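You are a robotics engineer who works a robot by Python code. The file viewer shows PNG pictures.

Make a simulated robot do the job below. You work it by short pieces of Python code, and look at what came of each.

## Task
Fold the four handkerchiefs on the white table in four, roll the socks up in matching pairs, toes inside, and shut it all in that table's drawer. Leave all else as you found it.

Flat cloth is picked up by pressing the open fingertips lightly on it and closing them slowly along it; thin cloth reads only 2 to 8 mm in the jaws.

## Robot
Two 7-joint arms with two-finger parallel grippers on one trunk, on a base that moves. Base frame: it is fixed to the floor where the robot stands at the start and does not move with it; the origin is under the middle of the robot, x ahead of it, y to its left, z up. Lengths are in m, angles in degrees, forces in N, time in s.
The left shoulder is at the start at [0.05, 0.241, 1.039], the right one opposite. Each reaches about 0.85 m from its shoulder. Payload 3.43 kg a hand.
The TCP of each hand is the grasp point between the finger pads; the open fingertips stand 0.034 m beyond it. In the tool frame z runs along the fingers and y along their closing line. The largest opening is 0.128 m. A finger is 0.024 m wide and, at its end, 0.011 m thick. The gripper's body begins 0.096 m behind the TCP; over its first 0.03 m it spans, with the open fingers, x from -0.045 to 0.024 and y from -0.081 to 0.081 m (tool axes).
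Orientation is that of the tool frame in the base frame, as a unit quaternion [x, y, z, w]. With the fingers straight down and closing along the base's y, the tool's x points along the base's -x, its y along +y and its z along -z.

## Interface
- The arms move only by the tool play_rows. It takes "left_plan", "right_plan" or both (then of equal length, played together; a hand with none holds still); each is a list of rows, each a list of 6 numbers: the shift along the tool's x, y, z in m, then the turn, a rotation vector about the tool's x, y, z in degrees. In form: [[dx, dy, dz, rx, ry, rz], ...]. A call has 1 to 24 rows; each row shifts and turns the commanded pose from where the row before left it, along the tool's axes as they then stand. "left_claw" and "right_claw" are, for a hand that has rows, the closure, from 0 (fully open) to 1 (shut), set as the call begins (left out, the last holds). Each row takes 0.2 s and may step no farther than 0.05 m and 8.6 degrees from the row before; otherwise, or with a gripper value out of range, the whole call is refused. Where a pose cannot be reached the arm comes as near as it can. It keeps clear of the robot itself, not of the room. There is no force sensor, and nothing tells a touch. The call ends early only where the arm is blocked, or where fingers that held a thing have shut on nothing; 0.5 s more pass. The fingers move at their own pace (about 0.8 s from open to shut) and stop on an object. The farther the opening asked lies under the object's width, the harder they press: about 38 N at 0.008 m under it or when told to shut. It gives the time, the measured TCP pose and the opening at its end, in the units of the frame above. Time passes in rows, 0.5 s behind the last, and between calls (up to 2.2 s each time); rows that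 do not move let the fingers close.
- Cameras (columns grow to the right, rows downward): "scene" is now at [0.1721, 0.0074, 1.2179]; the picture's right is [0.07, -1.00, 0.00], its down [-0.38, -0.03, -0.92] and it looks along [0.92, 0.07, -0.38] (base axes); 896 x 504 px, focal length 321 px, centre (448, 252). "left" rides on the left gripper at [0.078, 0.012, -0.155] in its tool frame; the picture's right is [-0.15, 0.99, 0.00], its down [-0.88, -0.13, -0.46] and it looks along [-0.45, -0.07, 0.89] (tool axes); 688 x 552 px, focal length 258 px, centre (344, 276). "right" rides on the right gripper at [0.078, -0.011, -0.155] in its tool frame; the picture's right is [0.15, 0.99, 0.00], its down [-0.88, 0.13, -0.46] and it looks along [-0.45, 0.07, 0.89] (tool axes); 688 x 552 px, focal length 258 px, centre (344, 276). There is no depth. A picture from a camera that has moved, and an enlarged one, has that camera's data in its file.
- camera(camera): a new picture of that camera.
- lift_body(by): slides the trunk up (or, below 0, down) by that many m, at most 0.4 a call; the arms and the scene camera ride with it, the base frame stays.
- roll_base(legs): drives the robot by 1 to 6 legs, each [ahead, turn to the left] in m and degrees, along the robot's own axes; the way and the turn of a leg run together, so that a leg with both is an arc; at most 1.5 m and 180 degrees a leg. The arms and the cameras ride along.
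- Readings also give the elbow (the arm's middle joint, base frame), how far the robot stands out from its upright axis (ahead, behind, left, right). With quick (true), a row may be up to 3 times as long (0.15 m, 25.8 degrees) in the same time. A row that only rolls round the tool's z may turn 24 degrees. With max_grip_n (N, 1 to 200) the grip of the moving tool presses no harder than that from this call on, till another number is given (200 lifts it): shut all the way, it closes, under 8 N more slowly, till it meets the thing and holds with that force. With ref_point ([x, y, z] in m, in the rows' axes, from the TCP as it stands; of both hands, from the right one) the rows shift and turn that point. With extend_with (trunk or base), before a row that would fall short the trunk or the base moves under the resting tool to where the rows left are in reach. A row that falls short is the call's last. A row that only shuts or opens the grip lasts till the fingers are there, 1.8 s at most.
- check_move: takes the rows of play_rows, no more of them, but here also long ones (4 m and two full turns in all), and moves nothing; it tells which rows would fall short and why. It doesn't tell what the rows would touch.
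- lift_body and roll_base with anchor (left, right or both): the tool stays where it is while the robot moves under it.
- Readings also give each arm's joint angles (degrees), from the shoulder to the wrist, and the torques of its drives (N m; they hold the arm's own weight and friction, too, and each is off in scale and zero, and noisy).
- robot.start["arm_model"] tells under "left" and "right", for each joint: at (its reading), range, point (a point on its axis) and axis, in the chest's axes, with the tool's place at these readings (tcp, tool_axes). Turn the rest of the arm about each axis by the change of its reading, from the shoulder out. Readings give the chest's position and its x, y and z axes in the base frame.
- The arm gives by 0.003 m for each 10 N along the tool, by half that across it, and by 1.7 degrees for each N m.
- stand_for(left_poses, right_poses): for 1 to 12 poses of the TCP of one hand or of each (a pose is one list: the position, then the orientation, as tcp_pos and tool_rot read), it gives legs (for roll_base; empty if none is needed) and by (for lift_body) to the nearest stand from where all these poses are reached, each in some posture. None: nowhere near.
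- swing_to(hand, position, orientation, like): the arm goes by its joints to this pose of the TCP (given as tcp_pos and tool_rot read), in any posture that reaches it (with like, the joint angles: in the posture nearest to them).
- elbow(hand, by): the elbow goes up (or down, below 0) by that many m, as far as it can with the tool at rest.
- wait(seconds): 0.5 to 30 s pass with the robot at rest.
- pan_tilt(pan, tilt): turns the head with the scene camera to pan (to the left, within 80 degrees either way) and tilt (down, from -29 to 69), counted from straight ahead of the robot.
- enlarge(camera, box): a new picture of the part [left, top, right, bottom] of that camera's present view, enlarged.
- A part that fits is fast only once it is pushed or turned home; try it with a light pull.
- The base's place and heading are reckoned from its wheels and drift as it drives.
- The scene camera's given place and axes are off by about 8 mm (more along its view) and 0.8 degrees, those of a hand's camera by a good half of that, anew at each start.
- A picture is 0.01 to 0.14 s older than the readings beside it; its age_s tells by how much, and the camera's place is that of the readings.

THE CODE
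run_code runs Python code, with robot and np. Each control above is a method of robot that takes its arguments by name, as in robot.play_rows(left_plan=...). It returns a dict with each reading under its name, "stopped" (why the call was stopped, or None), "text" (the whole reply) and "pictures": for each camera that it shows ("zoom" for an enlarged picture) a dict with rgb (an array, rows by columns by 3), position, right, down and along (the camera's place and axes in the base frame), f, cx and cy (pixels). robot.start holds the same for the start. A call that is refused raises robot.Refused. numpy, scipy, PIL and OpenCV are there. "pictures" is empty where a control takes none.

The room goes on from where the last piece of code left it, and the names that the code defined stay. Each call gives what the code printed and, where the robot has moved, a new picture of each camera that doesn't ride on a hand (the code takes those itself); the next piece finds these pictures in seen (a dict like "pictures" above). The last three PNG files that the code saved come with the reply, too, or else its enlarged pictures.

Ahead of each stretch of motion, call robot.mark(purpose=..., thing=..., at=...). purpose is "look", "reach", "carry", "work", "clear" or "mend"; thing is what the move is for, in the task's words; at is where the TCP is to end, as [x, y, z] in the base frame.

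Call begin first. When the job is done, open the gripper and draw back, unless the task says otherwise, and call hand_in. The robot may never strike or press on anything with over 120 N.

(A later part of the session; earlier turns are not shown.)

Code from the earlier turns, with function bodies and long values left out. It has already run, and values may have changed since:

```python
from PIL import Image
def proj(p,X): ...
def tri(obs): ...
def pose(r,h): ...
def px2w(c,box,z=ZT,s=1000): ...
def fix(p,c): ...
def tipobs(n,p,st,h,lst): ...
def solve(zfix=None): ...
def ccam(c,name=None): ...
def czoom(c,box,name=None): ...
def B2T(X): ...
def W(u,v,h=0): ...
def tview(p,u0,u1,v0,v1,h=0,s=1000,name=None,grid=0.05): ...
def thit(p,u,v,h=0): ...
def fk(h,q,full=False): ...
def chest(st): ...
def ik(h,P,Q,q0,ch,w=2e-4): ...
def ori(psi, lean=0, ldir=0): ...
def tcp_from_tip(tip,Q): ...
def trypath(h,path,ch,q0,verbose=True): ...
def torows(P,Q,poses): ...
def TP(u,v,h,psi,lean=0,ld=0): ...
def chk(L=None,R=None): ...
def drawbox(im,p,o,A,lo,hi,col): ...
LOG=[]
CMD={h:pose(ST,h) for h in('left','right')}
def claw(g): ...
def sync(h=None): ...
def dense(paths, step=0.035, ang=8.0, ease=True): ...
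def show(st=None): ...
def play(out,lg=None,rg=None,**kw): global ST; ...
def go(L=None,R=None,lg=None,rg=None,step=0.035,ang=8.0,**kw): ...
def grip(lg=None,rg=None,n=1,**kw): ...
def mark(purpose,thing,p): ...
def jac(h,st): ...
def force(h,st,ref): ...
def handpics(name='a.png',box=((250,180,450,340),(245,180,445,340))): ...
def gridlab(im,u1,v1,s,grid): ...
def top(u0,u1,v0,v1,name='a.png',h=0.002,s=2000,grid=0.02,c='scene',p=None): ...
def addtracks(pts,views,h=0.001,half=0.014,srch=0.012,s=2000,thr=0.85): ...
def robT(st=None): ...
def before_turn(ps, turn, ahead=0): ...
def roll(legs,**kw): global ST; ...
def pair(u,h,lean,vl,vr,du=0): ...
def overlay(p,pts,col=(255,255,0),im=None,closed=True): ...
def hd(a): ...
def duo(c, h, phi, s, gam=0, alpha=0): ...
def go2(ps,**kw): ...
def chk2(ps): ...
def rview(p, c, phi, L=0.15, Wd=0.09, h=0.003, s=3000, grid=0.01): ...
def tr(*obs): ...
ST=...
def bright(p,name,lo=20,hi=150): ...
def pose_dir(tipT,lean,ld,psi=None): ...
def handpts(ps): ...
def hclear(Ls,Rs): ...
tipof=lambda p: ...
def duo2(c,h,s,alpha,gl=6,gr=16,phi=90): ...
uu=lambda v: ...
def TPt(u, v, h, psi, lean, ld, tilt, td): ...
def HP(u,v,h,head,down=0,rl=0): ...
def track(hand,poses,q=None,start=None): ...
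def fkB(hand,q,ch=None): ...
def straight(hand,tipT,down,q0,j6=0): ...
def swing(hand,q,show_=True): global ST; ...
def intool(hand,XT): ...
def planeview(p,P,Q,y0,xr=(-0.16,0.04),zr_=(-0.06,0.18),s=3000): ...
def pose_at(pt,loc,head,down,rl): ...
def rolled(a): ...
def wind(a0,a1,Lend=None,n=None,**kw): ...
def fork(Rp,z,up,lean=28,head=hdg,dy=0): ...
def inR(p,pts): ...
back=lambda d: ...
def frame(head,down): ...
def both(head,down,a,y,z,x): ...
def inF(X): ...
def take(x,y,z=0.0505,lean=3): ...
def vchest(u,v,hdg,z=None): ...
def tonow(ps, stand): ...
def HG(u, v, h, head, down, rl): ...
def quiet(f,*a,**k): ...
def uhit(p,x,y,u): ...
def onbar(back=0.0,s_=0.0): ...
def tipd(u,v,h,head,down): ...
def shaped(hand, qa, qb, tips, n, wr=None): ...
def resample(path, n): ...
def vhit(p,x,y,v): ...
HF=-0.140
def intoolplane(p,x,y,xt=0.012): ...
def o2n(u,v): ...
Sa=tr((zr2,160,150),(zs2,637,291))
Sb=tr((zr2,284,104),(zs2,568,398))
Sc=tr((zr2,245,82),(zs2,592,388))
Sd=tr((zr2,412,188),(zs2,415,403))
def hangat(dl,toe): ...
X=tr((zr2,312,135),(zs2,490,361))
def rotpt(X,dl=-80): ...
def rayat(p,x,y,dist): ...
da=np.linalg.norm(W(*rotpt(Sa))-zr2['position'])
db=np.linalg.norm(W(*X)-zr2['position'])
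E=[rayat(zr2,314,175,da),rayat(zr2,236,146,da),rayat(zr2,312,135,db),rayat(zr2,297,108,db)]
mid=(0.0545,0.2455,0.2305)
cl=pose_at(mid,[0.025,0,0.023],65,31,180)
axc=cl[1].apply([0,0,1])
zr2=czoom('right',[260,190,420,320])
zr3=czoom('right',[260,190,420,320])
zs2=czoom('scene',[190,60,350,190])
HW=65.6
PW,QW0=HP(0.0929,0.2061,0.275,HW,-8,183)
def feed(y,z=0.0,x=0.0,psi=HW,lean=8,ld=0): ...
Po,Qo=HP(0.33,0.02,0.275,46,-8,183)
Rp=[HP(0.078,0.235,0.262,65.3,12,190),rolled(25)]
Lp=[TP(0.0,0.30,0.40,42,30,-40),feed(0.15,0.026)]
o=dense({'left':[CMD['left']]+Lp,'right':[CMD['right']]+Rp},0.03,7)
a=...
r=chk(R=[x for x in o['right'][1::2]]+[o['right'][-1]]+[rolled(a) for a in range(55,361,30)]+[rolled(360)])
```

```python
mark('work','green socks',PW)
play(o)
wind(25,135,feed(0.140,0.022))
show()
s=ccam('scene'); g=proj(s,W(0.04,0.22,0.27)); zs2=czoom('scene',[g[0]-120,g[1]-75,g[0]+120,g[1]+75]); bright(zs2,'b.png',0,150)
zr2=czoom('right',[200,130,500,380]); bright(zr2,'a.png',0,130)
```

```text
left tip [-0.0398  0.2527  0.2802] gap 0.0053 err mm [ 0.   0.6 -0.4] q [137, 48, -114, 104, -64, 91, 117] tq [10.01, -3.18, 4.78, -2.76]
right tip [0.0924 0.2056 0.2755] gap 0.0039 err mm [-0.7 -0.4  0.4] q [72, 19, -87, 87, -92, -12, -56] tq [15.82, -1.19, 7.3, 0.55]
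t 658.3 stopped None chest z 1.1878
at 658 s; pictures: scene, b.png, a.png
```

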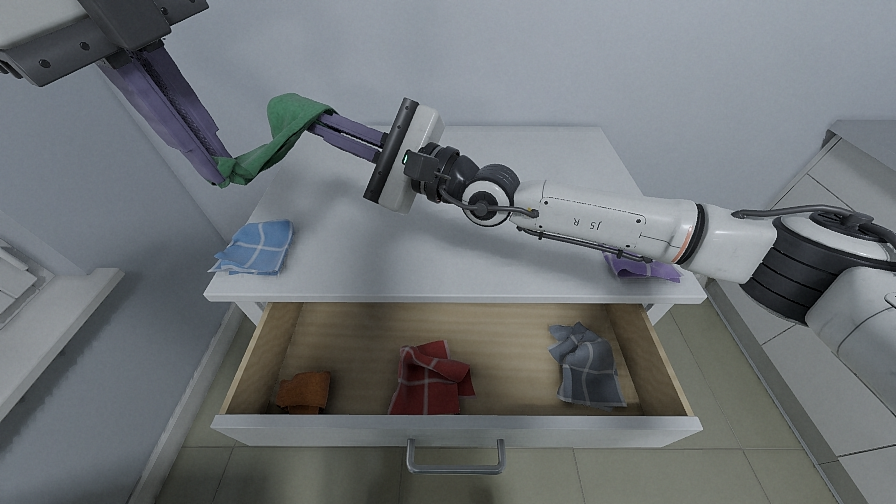

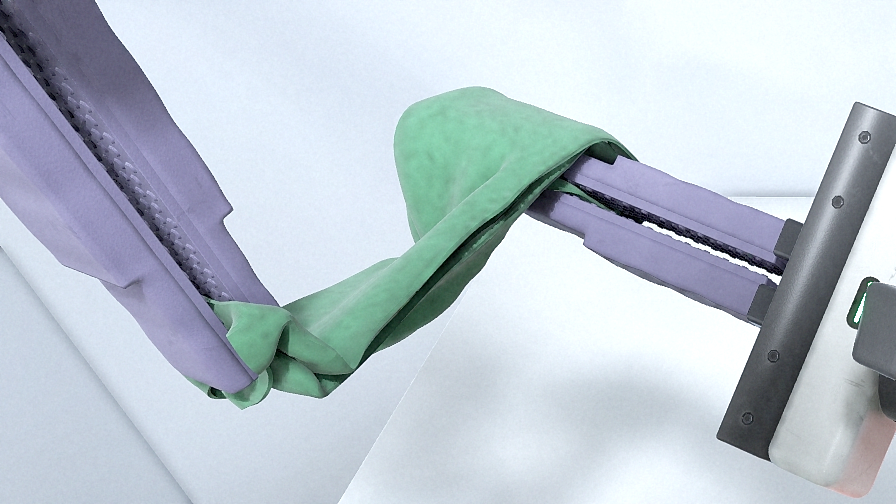

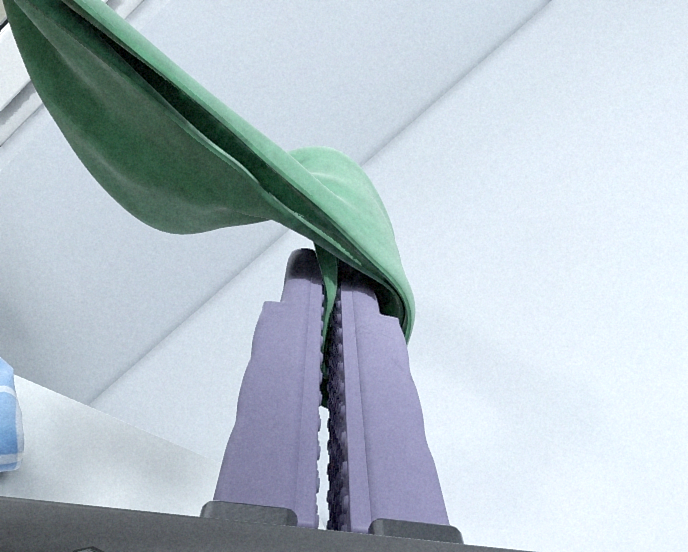

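```python
def curve3(pa,A,pb,B):
    B=np.array(B,float); t=np.linspace(0,len(B)-1,200); Bd=np.c_[np.interp(t,range(len(B)),B[:,0]),np.interp(t,range(len(B)),B[:,1])]; out=[]
    for x,y in A:
        best=None
        for dist in np.arange(0.08,0.5,0.001):
            X=rayat(pa,x,y,dist); e=np.linalg.norm(Bd-proj(pb,W(*X)),axis=1).min()
            if best is None or e<best[0]: best=(e,X)
        out.append(best)
    return out
for e,X in curve3(zr2,[(408,305),(385,280),(345,252),(300,212),(250,168),(200,120),(100,25)],zs2,[(637,158),(612,139),(578,152),(545,186),(480,243),(420,298),(360,365)]):
    print(round(e,1),np.round(QW0.inv().apply(W(*X)-PW),4))
zl2=czoom('left',[300,150,620,400]); bright(zl2,'a.png',0,150)
```

```text
0.1 [-0.0267 -0.0006 -0.0159]
0.6 [-0.0237  0.0037 -0.0033]
0.5 [-0.0189  0.0159  0.0003]
0.6 [-0.0162  0.0327 -0.0011]
0.1 [-0.013   0.0495 -0.0013]
1.0 [-0.0112  0.0658 -0.0031]
0.9 [-0.0075  0.0941 -0.0051]
at 658 s; pictures: a.png
```

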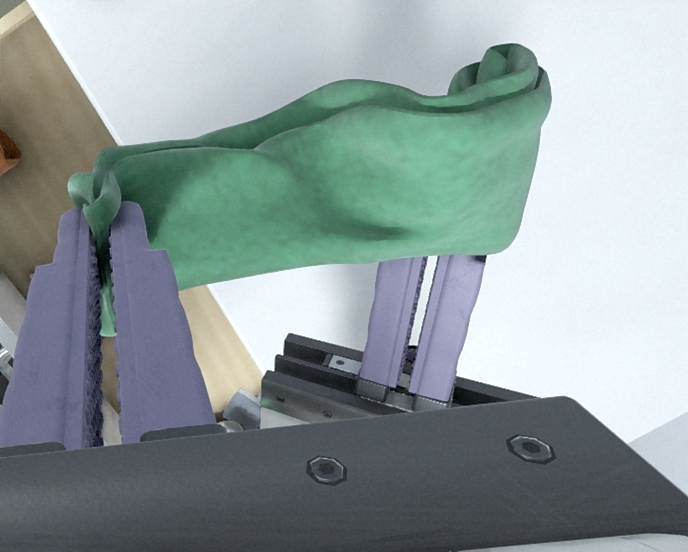

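```python
wind(135,255,feed(0.106,0.021,0.002))
show()
zl2=czoom('left',[300,150,620,400]); a=bright(zl2,None,0,150)
print(hclear([feed(0.068,0.021,0.006)],[rolled(360)]))
wind(255,360,feed(0.069,0.021,0.006))
show()
zl2=czoom('left',[300,150,620,400]); Image.fromarray(np.hstack([a,bright(zl2,None,0,150)])).save('a.png')
zs2=czoom('scene',[200,60,400,185]); bright(zs2,'b.png',0,150)
zr2=czoom('right',[240,150,500,370]); bright(zr2,'c.png',0,130)
```

```text
left tip [-0.0087  0.2382  0.2758] gap 0.0056 err mm [ 0.3  0.6 -0.9] q [134, 43, -114, 97, -64, 89, 115] tq [10.98, -2.35, 4.87, -2.24]
right tip [0.0915 0.2056 0.2754] gap 0.0039 err mm [-1.4 -0.6  0.5] q [76, 19, -91, 88, -90, -14, 65] tq [16.85, -0.21, 7.56, 0.17]
t 660.5 stopped None chest z 1.1874
[0.105, 0.103, 0.101, 0.1, 0.098, 0.096, 0.094, 0.093, 0.091, 0.089, 0.087, 0.085, 0.084, 0.082, 0.08, 0.078, 0.077, 0.075, 0.073, 0.071, 0.069]
left tip [0.0262 0.2238 0.2713] gap 0.0056 err mm [1.2 0.8 0.4] q [131, 37, -115, 89, -64, 87, 112] tq [10.48, -1.71, 3.93, -1.08]
right tip [0.091  0.2066 0.2738] gap 0.0039 err mm [-2.   0.4 -1.1] q [75, 19, -90, 88, -91, -14, 169] tq [17.43, 2.0, 8.5, -0.82]
t 663.3 stopped None chest z 1.1872
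at 663 s; pictures: scene, a.png, b.png, c.png
```

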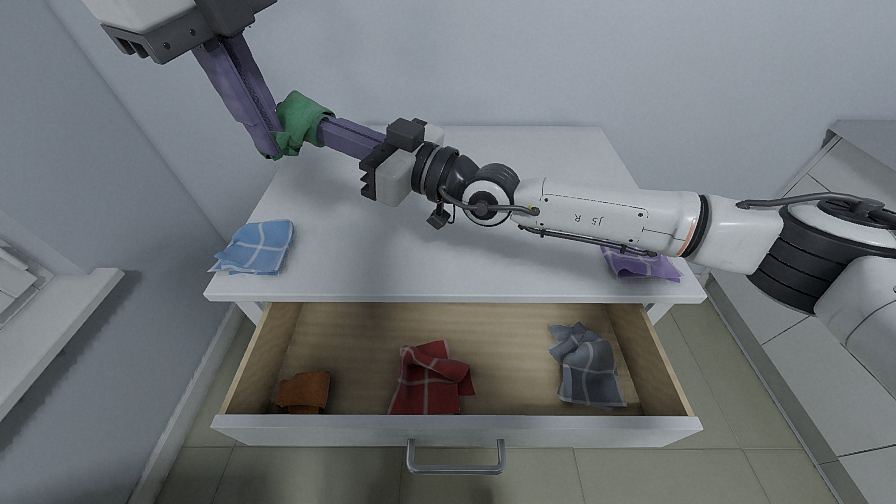

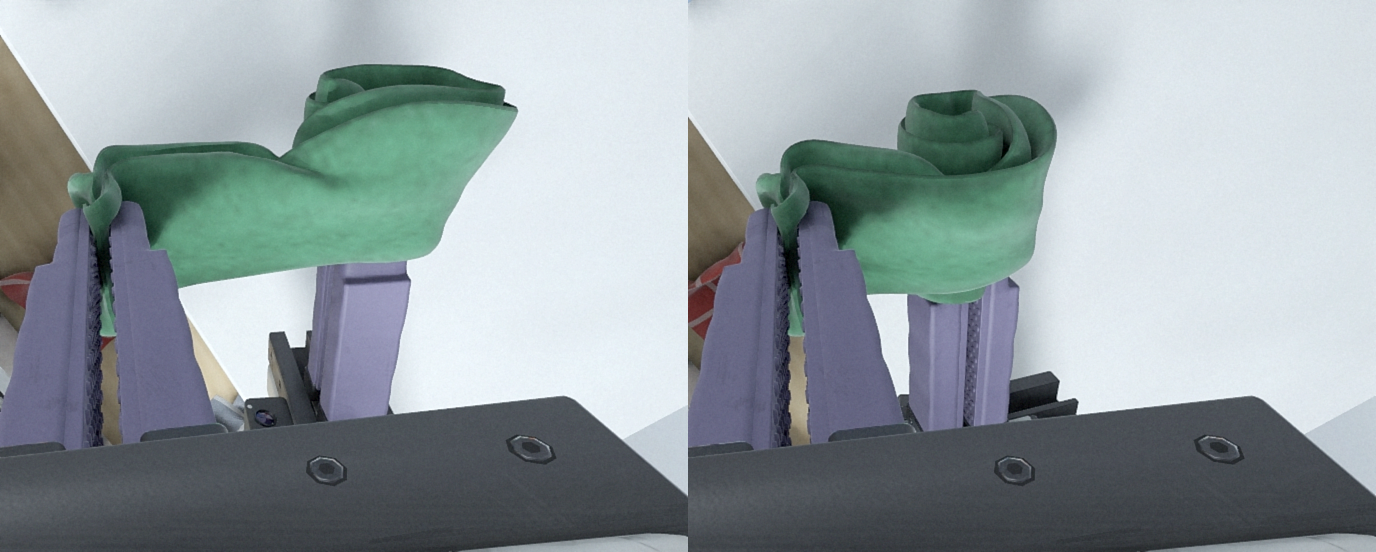

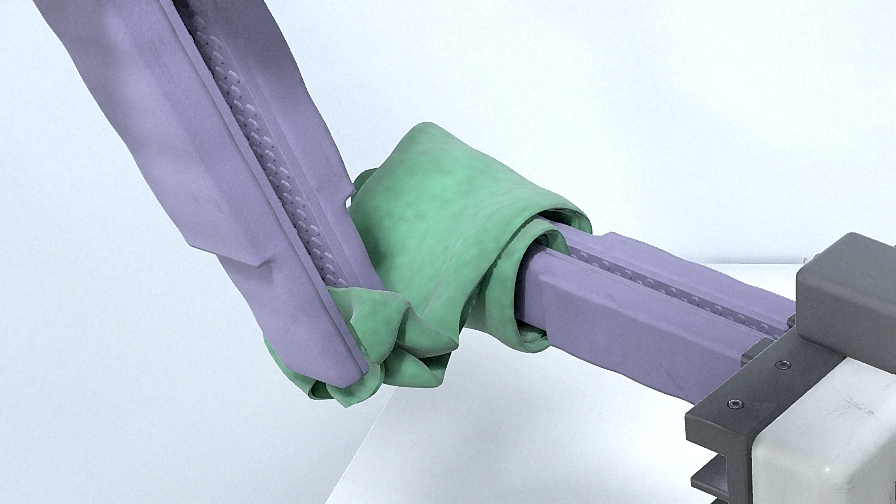

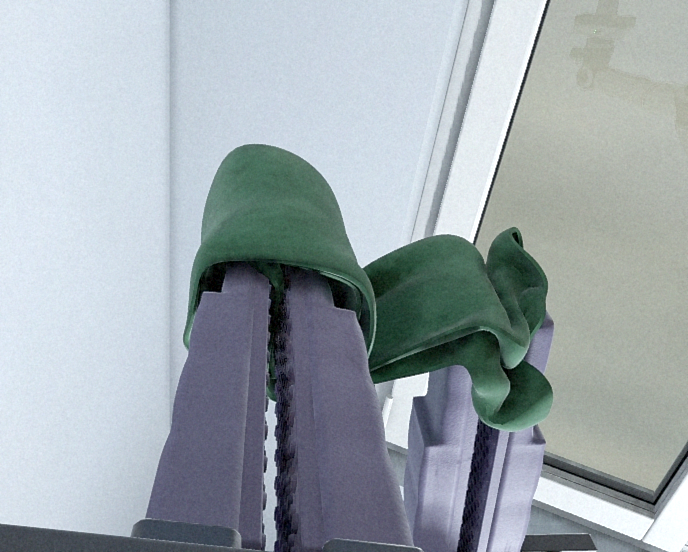

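```python
PF,QF=PW,QW0
def take(x,y,z=0.0505,lean=6):
    t=B2T(PF+QF.apply([x,y,z])); return TP(*t,HW,lean,HW)
go(L=[feed(0.060,0.021,0.012)],step=0.008)
grip(lg=0.024,n=1,max_grip_n=200)
Lp=[feed(0.066,0.026,-0.035),take(-0.075,0.03,0.05),take(-0.07,0.004,0.053)]
r=chk(L=Lp); print(min(hclear(Lp,[CMD['right']]*3))); assert 'fall short' not in r['text']
mark('reach','green sock roll',take(0.022,0.0))
go(L=Lp[:1],step=0.02)
go(L=Lp[1:],step=0.025,lg=0.08)
show()
zl2=czoom('left',[250,170,470,370]); bright(zl2,'a.png',0,130)
zs2=czoom('scene',[220,60,400,200]); bright(zs2,'b.png',0,150)
zr2=czoom('right',[260,130,470,350]); bright(zr2,'c.png',0,130)
```

```text
every row is in reach
0.066
left tip [0.0958 0.2158 0.3461] gap 0.0795 err mm [-0.6  1.2 -1. ] q [125, 12, -113, 41, -63, 107, 91] tq [14.97, 0.26, 2.68, -2.57]
right tip [0.0919 0.2055 0.2755] gap 0.0039 err mm [-1.1 -0.6  0.5] q [75, 19, -90, 88, -90, -14, 169] tq [16.05, -1.14, 6.66, 0.78]
t 668.5 stopped None chest z 1.1872
at 669 s; pictures: scene, a.png, b.png, c.png
```

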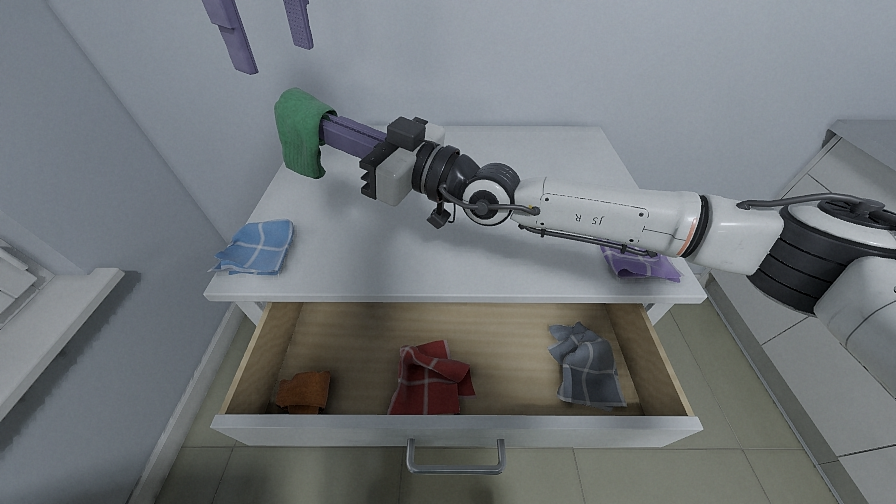

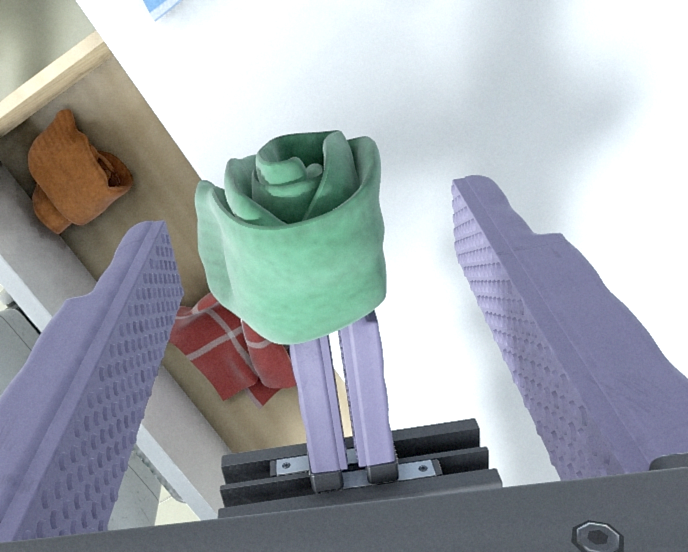

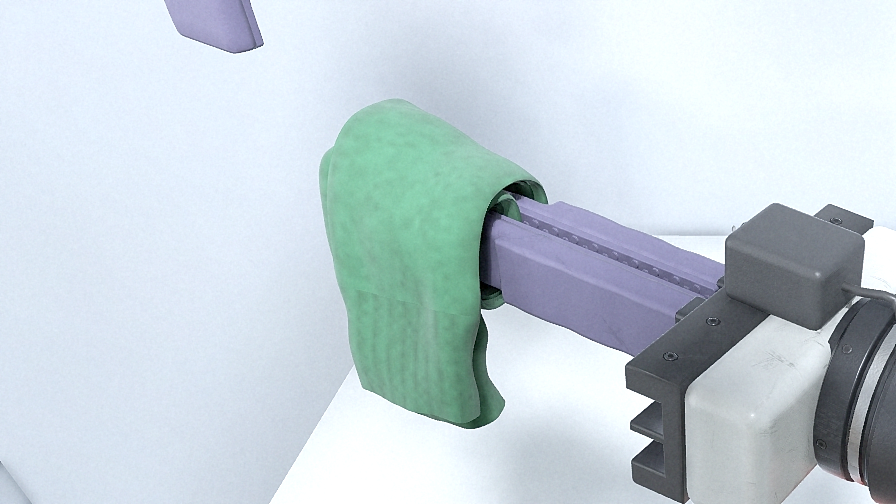

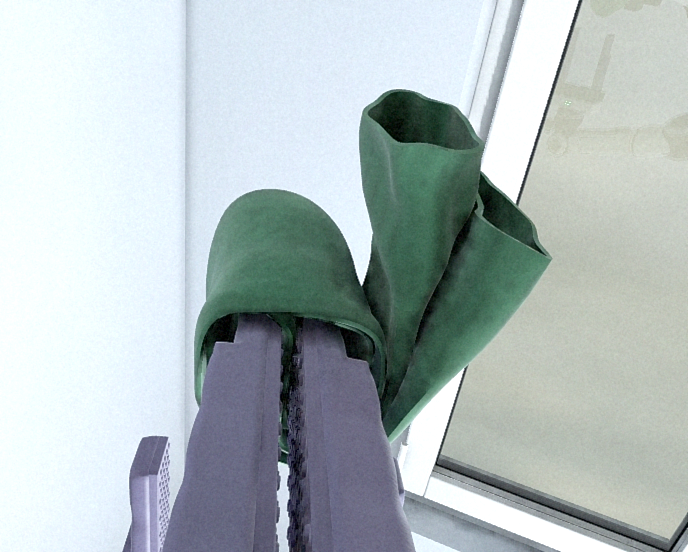

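```python
for ob in [((zs2,479,417),(zr2,551,260)),((zs2,363,390),(zr2,482,172)),((zs2,465,428),(zr2,481,150)),((zs2,503,400),(zr2,362,112))]:
    X=quiet(tr,*ob); _,rr=tri(list(ob)); print(inF(X),np.round(rr,1).tolist())
A=[(198,190),(225,215),(260,226),(300,224),(345,203),(378,170)]
for e,X in curve3(zl2,A,zs2,[(362,388),(338,280),(326,190),(335,145),(355,115),(392,99),(410,102)]): print(round(e,1),inF(X))
for x,y in[(300,135),(340,133),(265,150),(230,165),(283,180)]:
    print([inF(thit(zl2,x,y,hh)).tolist() for hh in(0.265,0.278,0.29)])
```

```text
[ 0.0434  0.0496 -0.0186] [[-1.2, 4.8], [-7.8, 4.8]]
[0.0528 0.0489 0.036 ] [[0.5, -1.9], [2.4, -1.6]]
[0.0624 0.0365 0.0013] [[0.5, -2.0], [3.1, -2.2]]
[0.0662 0.0093 0.0054] [[1.2, -3.3], [5.3, -4.1]]
0.8 [0.0494 0.0524 0.033 ]
0.6 [-0.0158  0.0352  0.0452]
1.5 [-0.0309  0.0225  0.0453]
1.7 [-0.0356  0.0089  0.0457]
0.6 [-0.0323 -0.0071  0.0493]
0.6 [-0.0253 -0.02    0.0565]
[[0.0141, 0.0039, 0.0609], [0.0015, 0.0041, 0.0647], [-0.0101, 0.0042, 0.0681]]
[[0.0131, -0.0114, 0.0595], [0.0005, -0.0105, 0.0633], [-0.0111, -0.0097, 0.0668]]
[[0.0143, 0.0182, 0.0572], [0.0017, 0.0177, 0.0611], [-0.0099, 0.0172, 0.0647]]
[[0.0146, 0.0327, 0.0534], [0.0019, 0.0315, 0.0575], [-0.0097, 0.0304, 0.0613]]
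[[0.0123, 0.0132, 0.0447], [-0.0002, 0.0129, 0.0492], [-0.0118, 0.0126, 0.0534]]
at 669 s; pictures: none, as the robot has not moved
```

```python
p=take(0.022,0.009,0.049)
r=chk(L=[take(-0.045,0.007,0.051),p],R=[rolled(320),rolled(315)]); print(min(hclear([take(-0.045,0.007,0.051),p],[rolled(320),rolled(315)])))
assert 'fall short' not in r['text']
mark('reach','green sock roll',p)
go(L=[take(-0.048,0.008,0.051)],R=[rolled(315)],lg=0.088,ang=8)
go(L=[p],step=0.018)
show()
zl2=czoom('left',[250,190,470,380]); bright(zl2,'a.png',0,130)
zs2=czoom('scene',[220,60,400,200]); bright(zs2,'b.png',0,150)
zr2=czoom('right',[240,110,500,350]); bright(zr2,'c.png',0,130)
```

```text
every row is in reach
0.018
left tip [0.0901 0.2282 0.2549] gap 0.0876 err mm [-1.1  1.6 -0.9] q [122, 22, -116, 63, -64, 94, 100] tq [14.4, -0.43, 4.38, -2.73]
right tip [0.0923 0.2056 0.2757] gap 0.0039 err mm [-0.6 -0.6  0.8] q [76, 19, -91, 87, -91, -15, 126] tq [15.23, -1.45, 7.07, 0.6]
t 672.6 stopped None chest z 1.1877
at 675 s; pictures: scene, a.png, b.png, c.png
```

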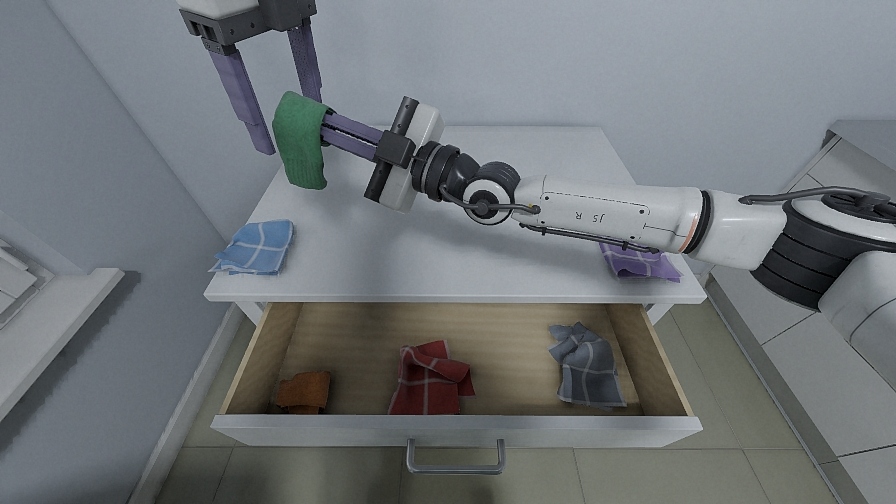

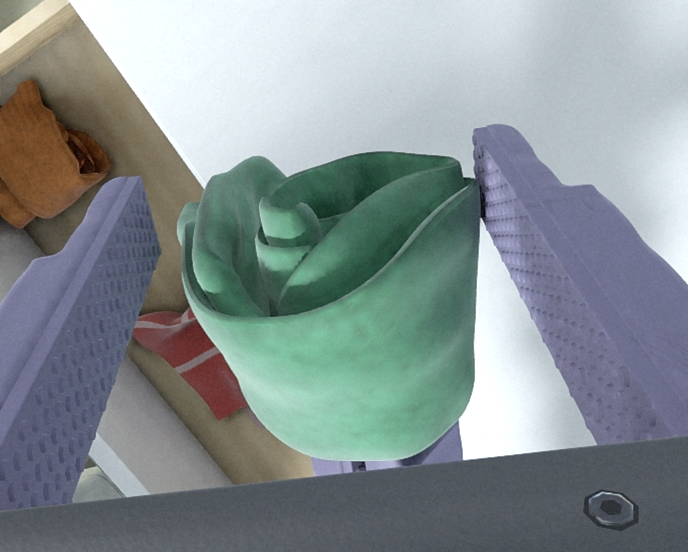

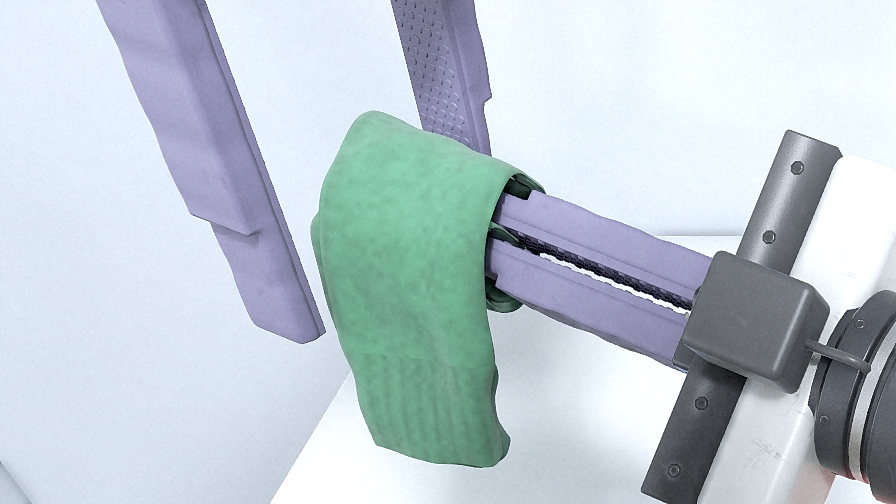

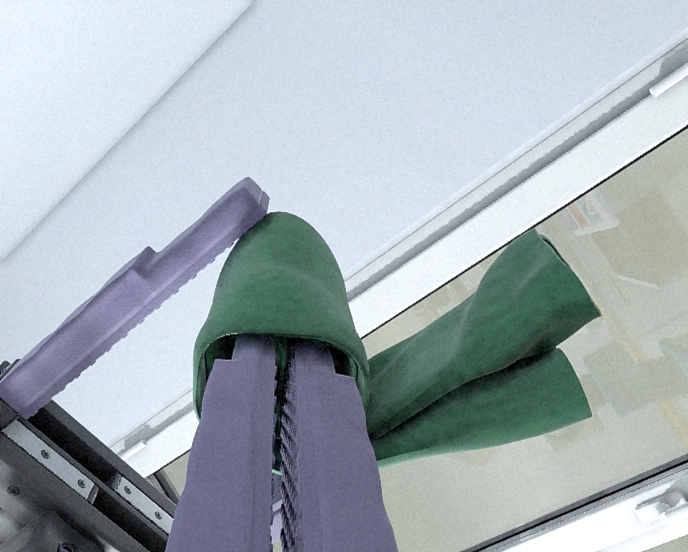

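```python
p2=take(0.022,0.002,0.0495)
play({'left':resample([CMD['left'],p2],6)+[p2]*10},lg=0.0,max_grip_n=20)
show()
zl2=czoom('left',[250,190,470,380]); bright(zl2,'a.png',0,130)
zs2=czoom('scene',[220,60,400,200]); bright(zs2,'b.png',0,150)
zr2=czoom('right',[240,110,500,350]); bright(zr2,'c.png',0,130)
```

```text
left tip [0.0963 0.2276 0.2549] gap 0.0126 err mm [-1.5  3.3 -0.6] q [121, 21, -116, 60, -64, 94, 98] tq [14.65, -2.65, 4.87, -2.65]
right tip [0.0946 0.2028 0.2756] gap 0.0039 err mm [ 1.7 -3.1  0.7] q [76, 20, -91, 87, -90, -15, 126] tq [16.31, -3.69, 7.23, 2.25]
t 684.6 stopped None chest z 1.1876
at 685 s; pictures: scene, a.png, b.png, c.png
```

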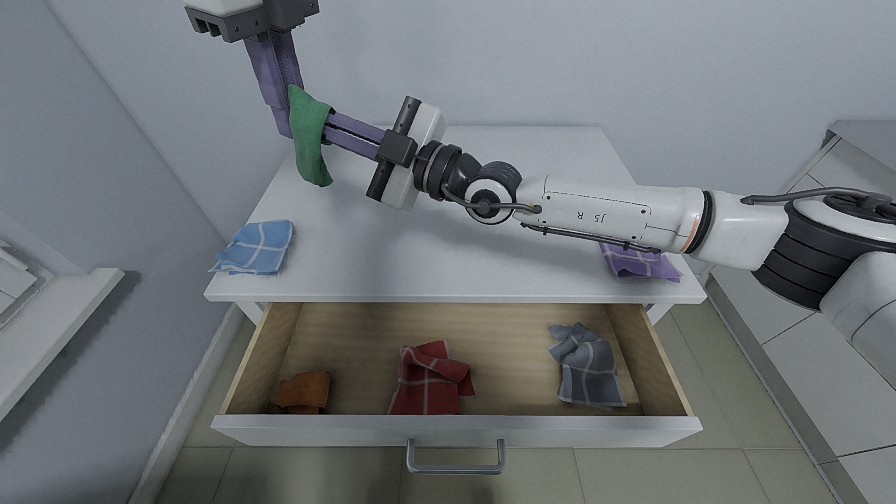

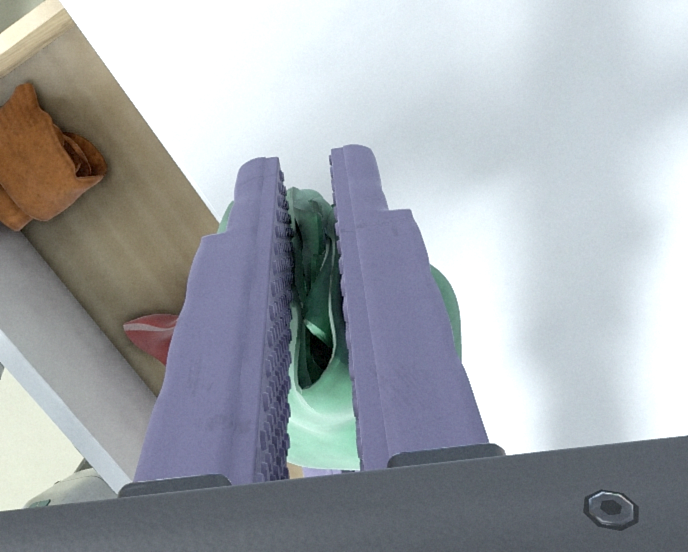

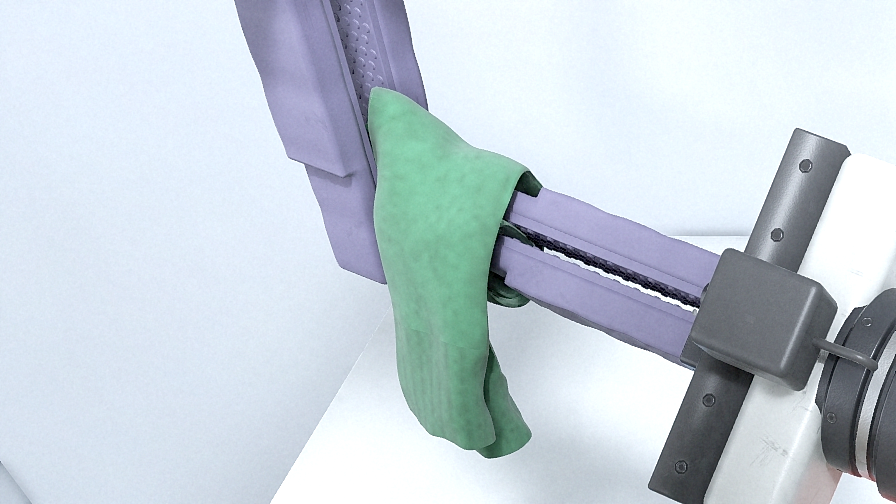

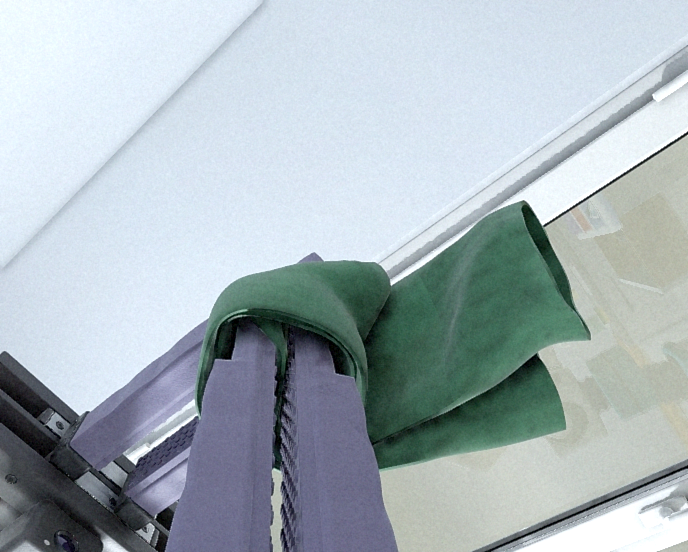

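```python
P0,Q0=CMD['right']; ax=Q0.apply([0,0,1])
mark('clear','green sock roll',P0-ax*0.085)
go(R=[(P0-ax*0.003,Q0)],rg=0.0085,step=0.003,max_grip_n=200)
go(R=[(P0-ax*0.028,Q0)],step=0.005)
show()
zs2=czoom('scene',[220,60,400,200]); bright(zs2,'b.png',0,150)
zr2=czoom('right',[240,110,500,350]); bright(zr2,'c.png',0,130)
```

```text
left tip [0.0967 0.2263 0.2546] gap 0.0104 err mm [-1.2  2.2 -0.9] q [121, 21, -116, 60, -64, 94, 98] tq [14.95, -0.44, 4.26, -2.83]
right tip [0.0806 0.181  0.2714] gap 0.0078 err mm [-1.   0.1  0.4] q [74, 24, -90, 93, -88, -14, 122] tq [15.6, -1.04, 6.46, 1.09]
t 687.3 stopped None chest z 1.1876
at 688 s; pictures: scene, b.png, c.png
```

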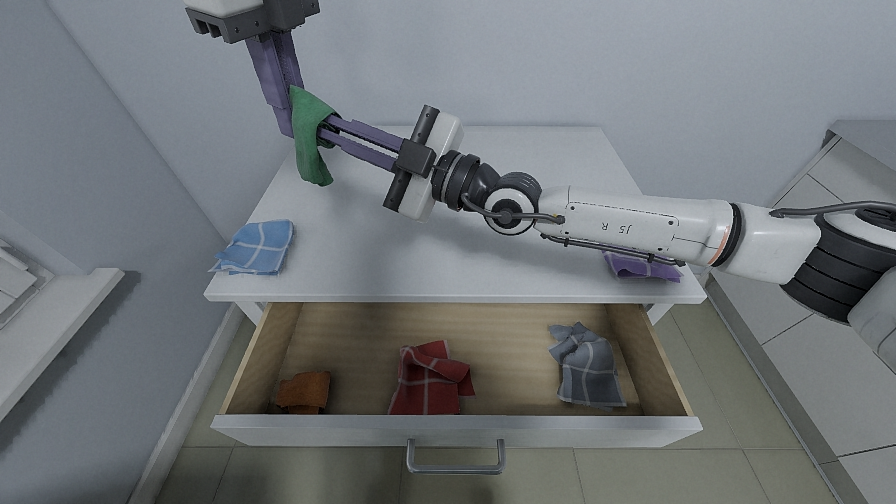

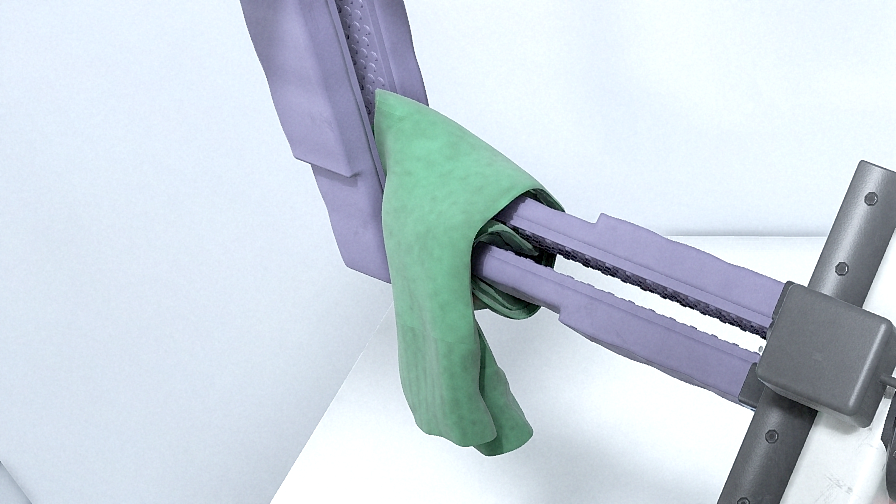

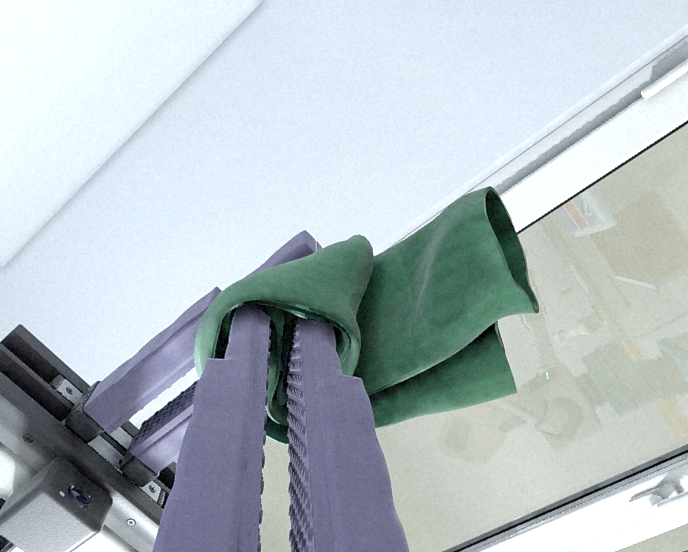

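```python
go(R=[(P0-ax*0.055,Q0),(P0-ax*0.10,Q0)],step=[0.009,0.02])
show()
zs2=czoom('scene',[240,65,380,195]); bright(zs2,'b.png',0,150)
zr2=czoom('right',[260,120,470,330]); bright(zr2,'c.png',0,130)
```

```text
left tip [0.0967 0.2264 0.2545] gap 0.0104 err mm [-1.2  2.3 -1. ] q [121, 21, -116, 60, -64, 94, 98] tq [15.32, -1.24, 4.2, -3.14]
right tip [0.0516 0.1149 0.2619] gap 0.0078 err mm [-0.5 -1.   0.9] q [73, 37, -92, 104, -95, -16, 127] tq [14.38, -0.59, 6.19, 0.6]
t 689.3 stopped None chest z 1.1876
at 691 s; pictures: scene, b.png, c.png
```

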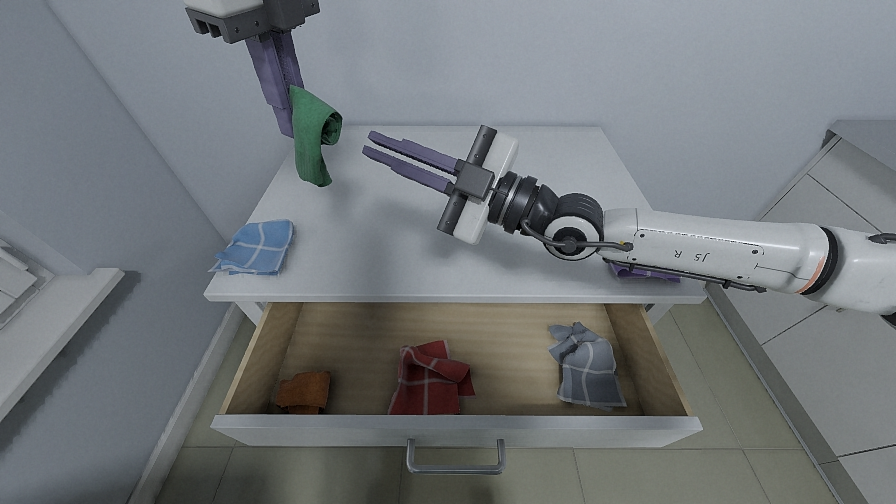

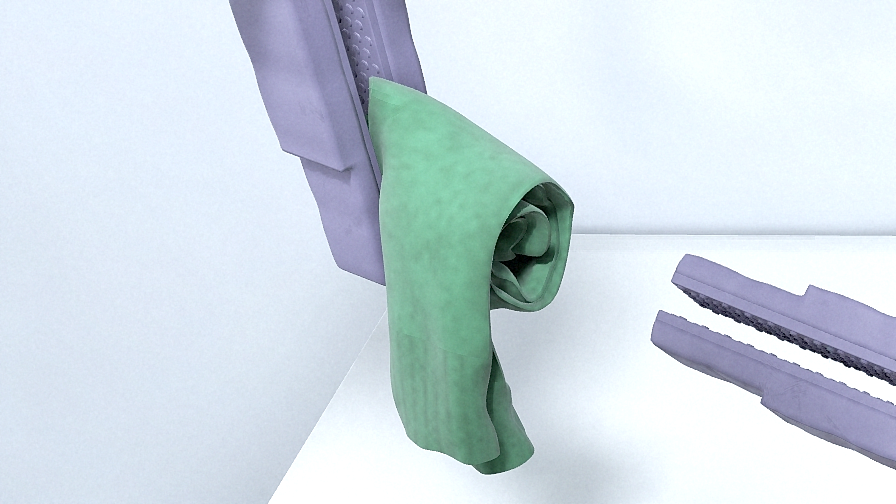

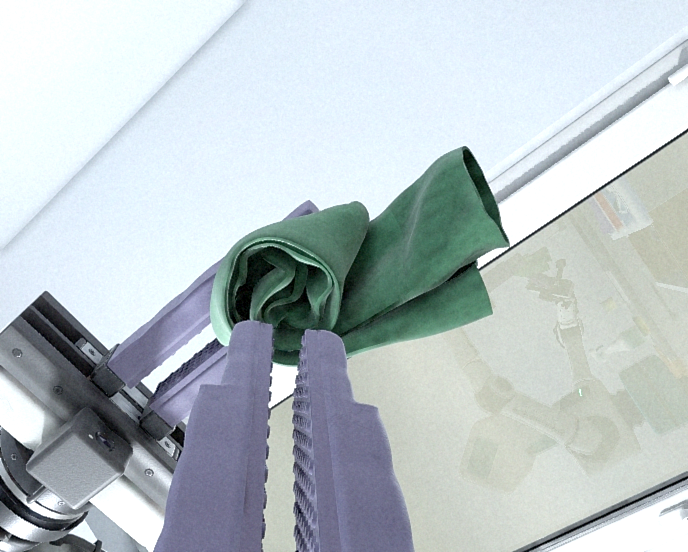

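```python
PL,QL=pose(ST,'left')
def inL(X): return np.round(QL.inv().apply(W(*X)-PL)-[0,0,0.034],4)
for nm,ob in [('outer cuff',((zs2,499,458),(zr2,492,315))),('inner cuff a',((zs2,488,474),(zr2,510,245))),('inner cuff b',((zs2,535,452),(zr2,465,147))),('core',((zs2,520,255),(zr2,283,290))),('top',((zs2,545,183),(zr2,228,315))),('bottom',((zs2,530,310),(zr2,330,268)))]:
    X=quiet(tr,*ob); _,rr=tri(list(ob)); print(nm,inL(X),np.round(rr,1).tolist())
zo=czoom('scene',[255,350,400,425]); im=top(-0.2,-0.04,0.1,0.35,None,h=HF+0.025,s=3500,p=zo)
Image.fromarray(np.clip((im.astype(float)/130)**0.8*255,0,255).astype(np.uint8)).save('a.png')
```

```text
outer cuff [-0.0697 -0.0425  0.034 ] [[-0.1, 4.4], [-4.4, -0.3]]
inner cuff a [-0.052  -0.0328  0.0542] [[-0.0, 0.3], [-0.3, -0.0]]
inner cuff b [-0.0452  0.0011  0.0643] [[1.0, -12.2], [13.8, 0.5]]
core [-0.0541  0.0057 -0.0184] [[2.0, -6.6], [6.1, 0.1]]
top [-0.0616  0.0145 -0.0404] [[0.1, -0.3], [0.3, -0.0]]
bottom [-0.0565  0.0019  0.0005] [[1.3, -5.3], [5.1, 0.1]]
at 693 s; pictures: a.png
```

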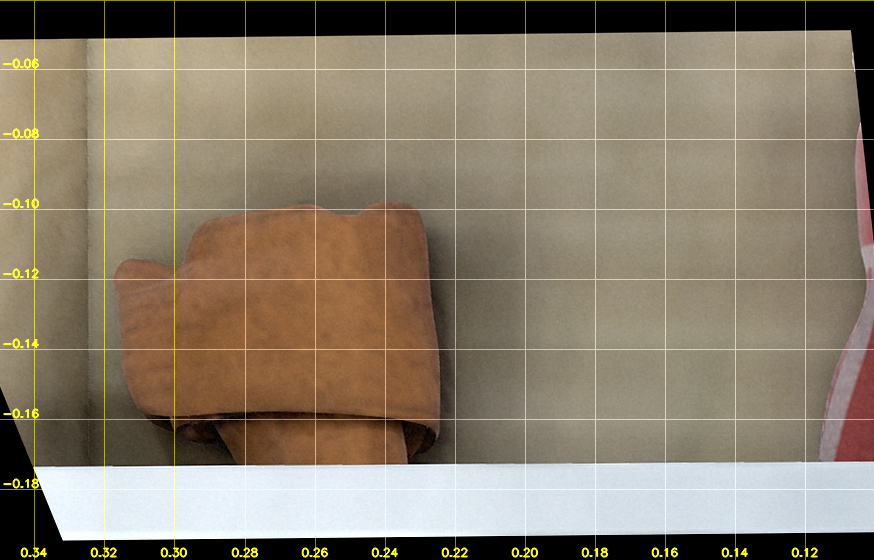

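```python
tgR=TP(-0.09,-0.17,0.05,0,0,0)
qa=np.array(ST['right_joint angles']); qb,e=ik('right',*tgR,[100,50,-120,115,-95,70,65],chest(ST)); print(np.round(qb),e)
ps,qs=shaped('right',qa,qb,[tipof(CMD['right']),(0.015,0.0,0.19),(-0.04,-0.10,0.115),tipof(tgR)],16)
ug=-0.112
Lp=[TP(0.04,0.215,0.20,45,6,30),TP(-0.06,0.16,0.09,15,8,-60),TP(ug+0.005,0.115,-0.03,0,20,-90),TP(ug,0.105,-0.075,0,24,-90)]
oR=dense({'right':[CMD['right']]+ps},0.05,8.5)['right']; print(len(oR))
n=max(len(oR),20); oR=oR+[oR[-1]]*(n-len(oR)); oL=resample([CMD['left']]+Lp,n)
print(np.round([np.linalg.norm(handpts(a)[:,None]-handpts(b)[None],axis=2).min() for a,b in zip(oL,oR)],3))
r=chk(L=oL,R=oR)
Lq=[TP(ug,0.125,-0.094,0,25,-90),TP(ug,0.165,-0.113,0,24,-90),TP(ug,0.195,-0.123,0,22,-90)]
Lr=[TP(ug,0.212,-0.126,0,17,-90),TP(ug,0.226,-0.127,0,13,-90)]
r2=chk(L=Lp+Lq+Lr)
for p_ in Lq+Lr:
    hp=np.array([B2T(x) for x in handpts(p_)]); i=hp[:18,2].argmin(); print(hp[i].round(3),hp[18:26,2].min().round(3))
rw=np.array(torows(*CMD['left'],oL)); print(np.linalg.norm(rw[:,:3],axis=1).max(),np.linalg.norm(rw[:,3:],axis=1).max())
```

```text
[ 105.   45. -114.  118.  -86.   74.   69.] 5.09254265530648e-08
15
[0.138 0.159 0.171 0.179 0.189 0.204 0.204 0.199 0.192 0.186 0.181 0.178
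 0.176 0.174 0.173 0.178 0.184 0.19  0.196 0.201]
every row is in reach
every row is in reach
[-0.157  0.253 -0.01 ] 0.046
[-0.157  0.292 -0.027] 0.029
[-0.157  0.319 -0.033] 0.022
[-0.157  0.327 -0.025] 0.027
[-0.157  0.334 -0.019] 0.031
0.026618644063115336 5.2433084862201085
at 693 s; pictures: scene
```

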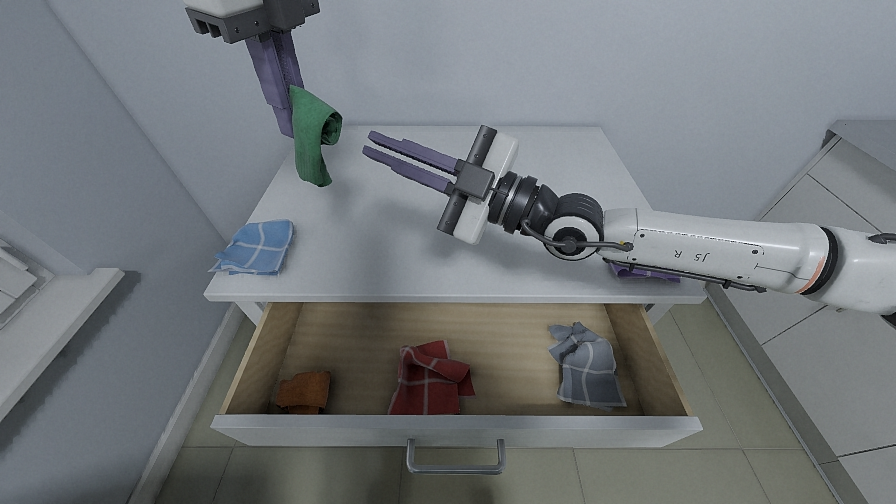

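```python
Lp=[TP(0.04,0.215,0.20,45,6,30),TP(-0.06,0.165,0.09,15,8,-60),TP(ug+0.005,0.125,-0.03,0,20,-90),TP(ug,0.115,-0.072,0,24,-90)]
Lq=[TP(ug,0.133,-0.093,0,25,-90),TP(ug,0.168,-0.112,0,24,-90),TP(ug,0.195,-0.123,0,22,-90)]
oL=resample([CMD['left']]+Lp,n)
mark('carry','green sock roll',Lr[-1])
play({'left':oL,'right':oR},rg=0.034)
go(L=Lq,step=[0.012,0.012,0.009])
show()
zs2=czoom('scene',[255,320,425,425]); bright(zs2,'a.png',3,130)
zl2=czoom('left',[200,150,520,400]); bright(zl2,'b.png',3,110)
pr=ccam('right'); bright(pr,'c.png',3,140)
```

```text
left tip [-0.1135  0.1976 -0.1235] gap 0.0098 err mm [-1.5  2.6 -0.5] q [82, 54, -124, 108, -92, 36, 48] tq [9.56, 0.57, 4.26, 1.85]
right tip [-0.092  -0.1705  0.0513] gap 0.0339 err mm [-1.8 -0.6  1.3] q [114, 42, -125, 118, -82, 66, 69] tq [12.28, -1.87, 5.92, -1.2]
t 699.4 stopped None chest z 1.1879
at 701 s; pictures: scene, a.png, b.png, c.png
```

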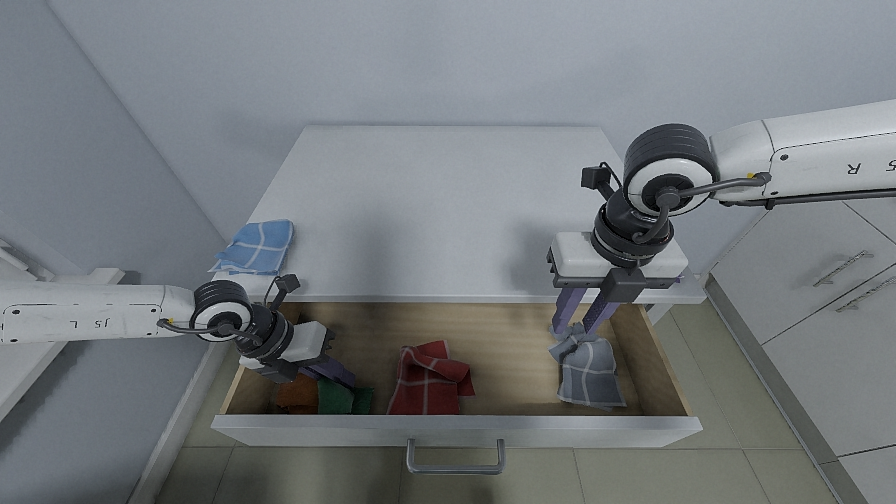

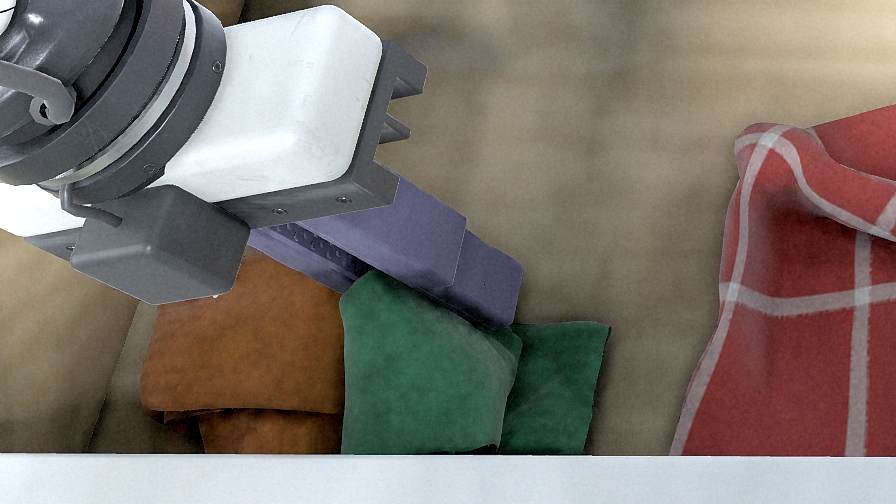

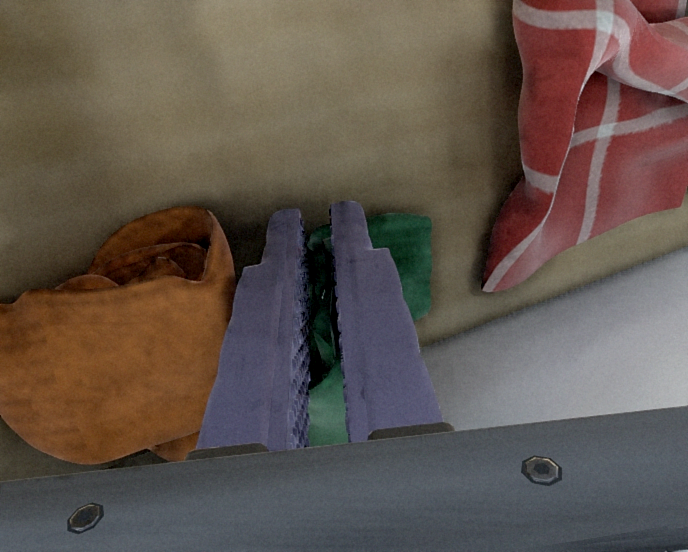

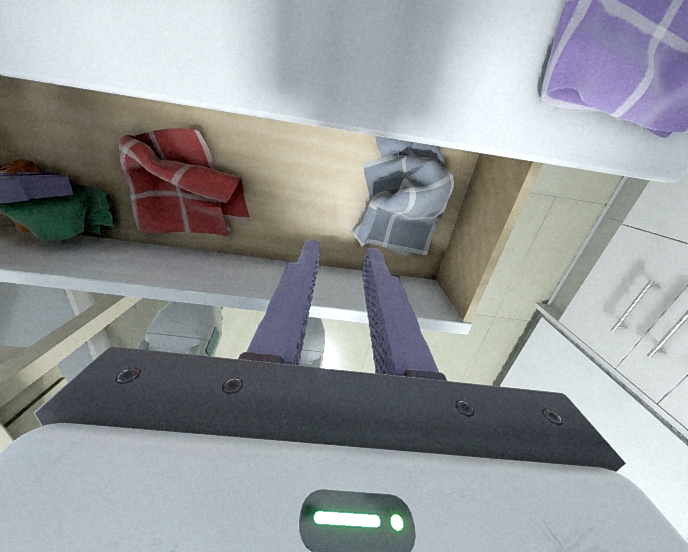

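```python
Lr=[TP(ug,0.212,-0.126,0,16,-90),TP(ug,0.228,-0.127,0,8,-90),TP(ug,0.238,-0.128,0,0,-90)]
go(L=Lr,step=0.007,ang=3.5)
show()
zs2=czoom('scene',[255,320,425,425]); bright(zs2,'a.png',3,130)
zl2=czoom('left',[200,150,520,400]); bright(zl2,'b.png',3,110)
zr2=czoom('right',[0,130,160,270]); bright(zr2,'c.png',0,100)
```

```text
left tip [-0.1134  0.2398 -0.1283] gap 0.0098 err mm [-1.5  1.7 -0.3] q [84, 46, -124, 110, -110, 56, 72] tq [10.52, 0.35, 3.99, 1.19]
right tip [-0.092  -0.1706  0.0512] gap 0.0339 err mm [-1.8 -0.7  1.2] q [114, 42, -125, 118, -81, 66, 69] tq [12.46, -1.8, 5.45, -1.7]
t 702.5 stopped None chest z 1.1875
at 705 s; pictures: scene, a.png, b.png, c.png
```

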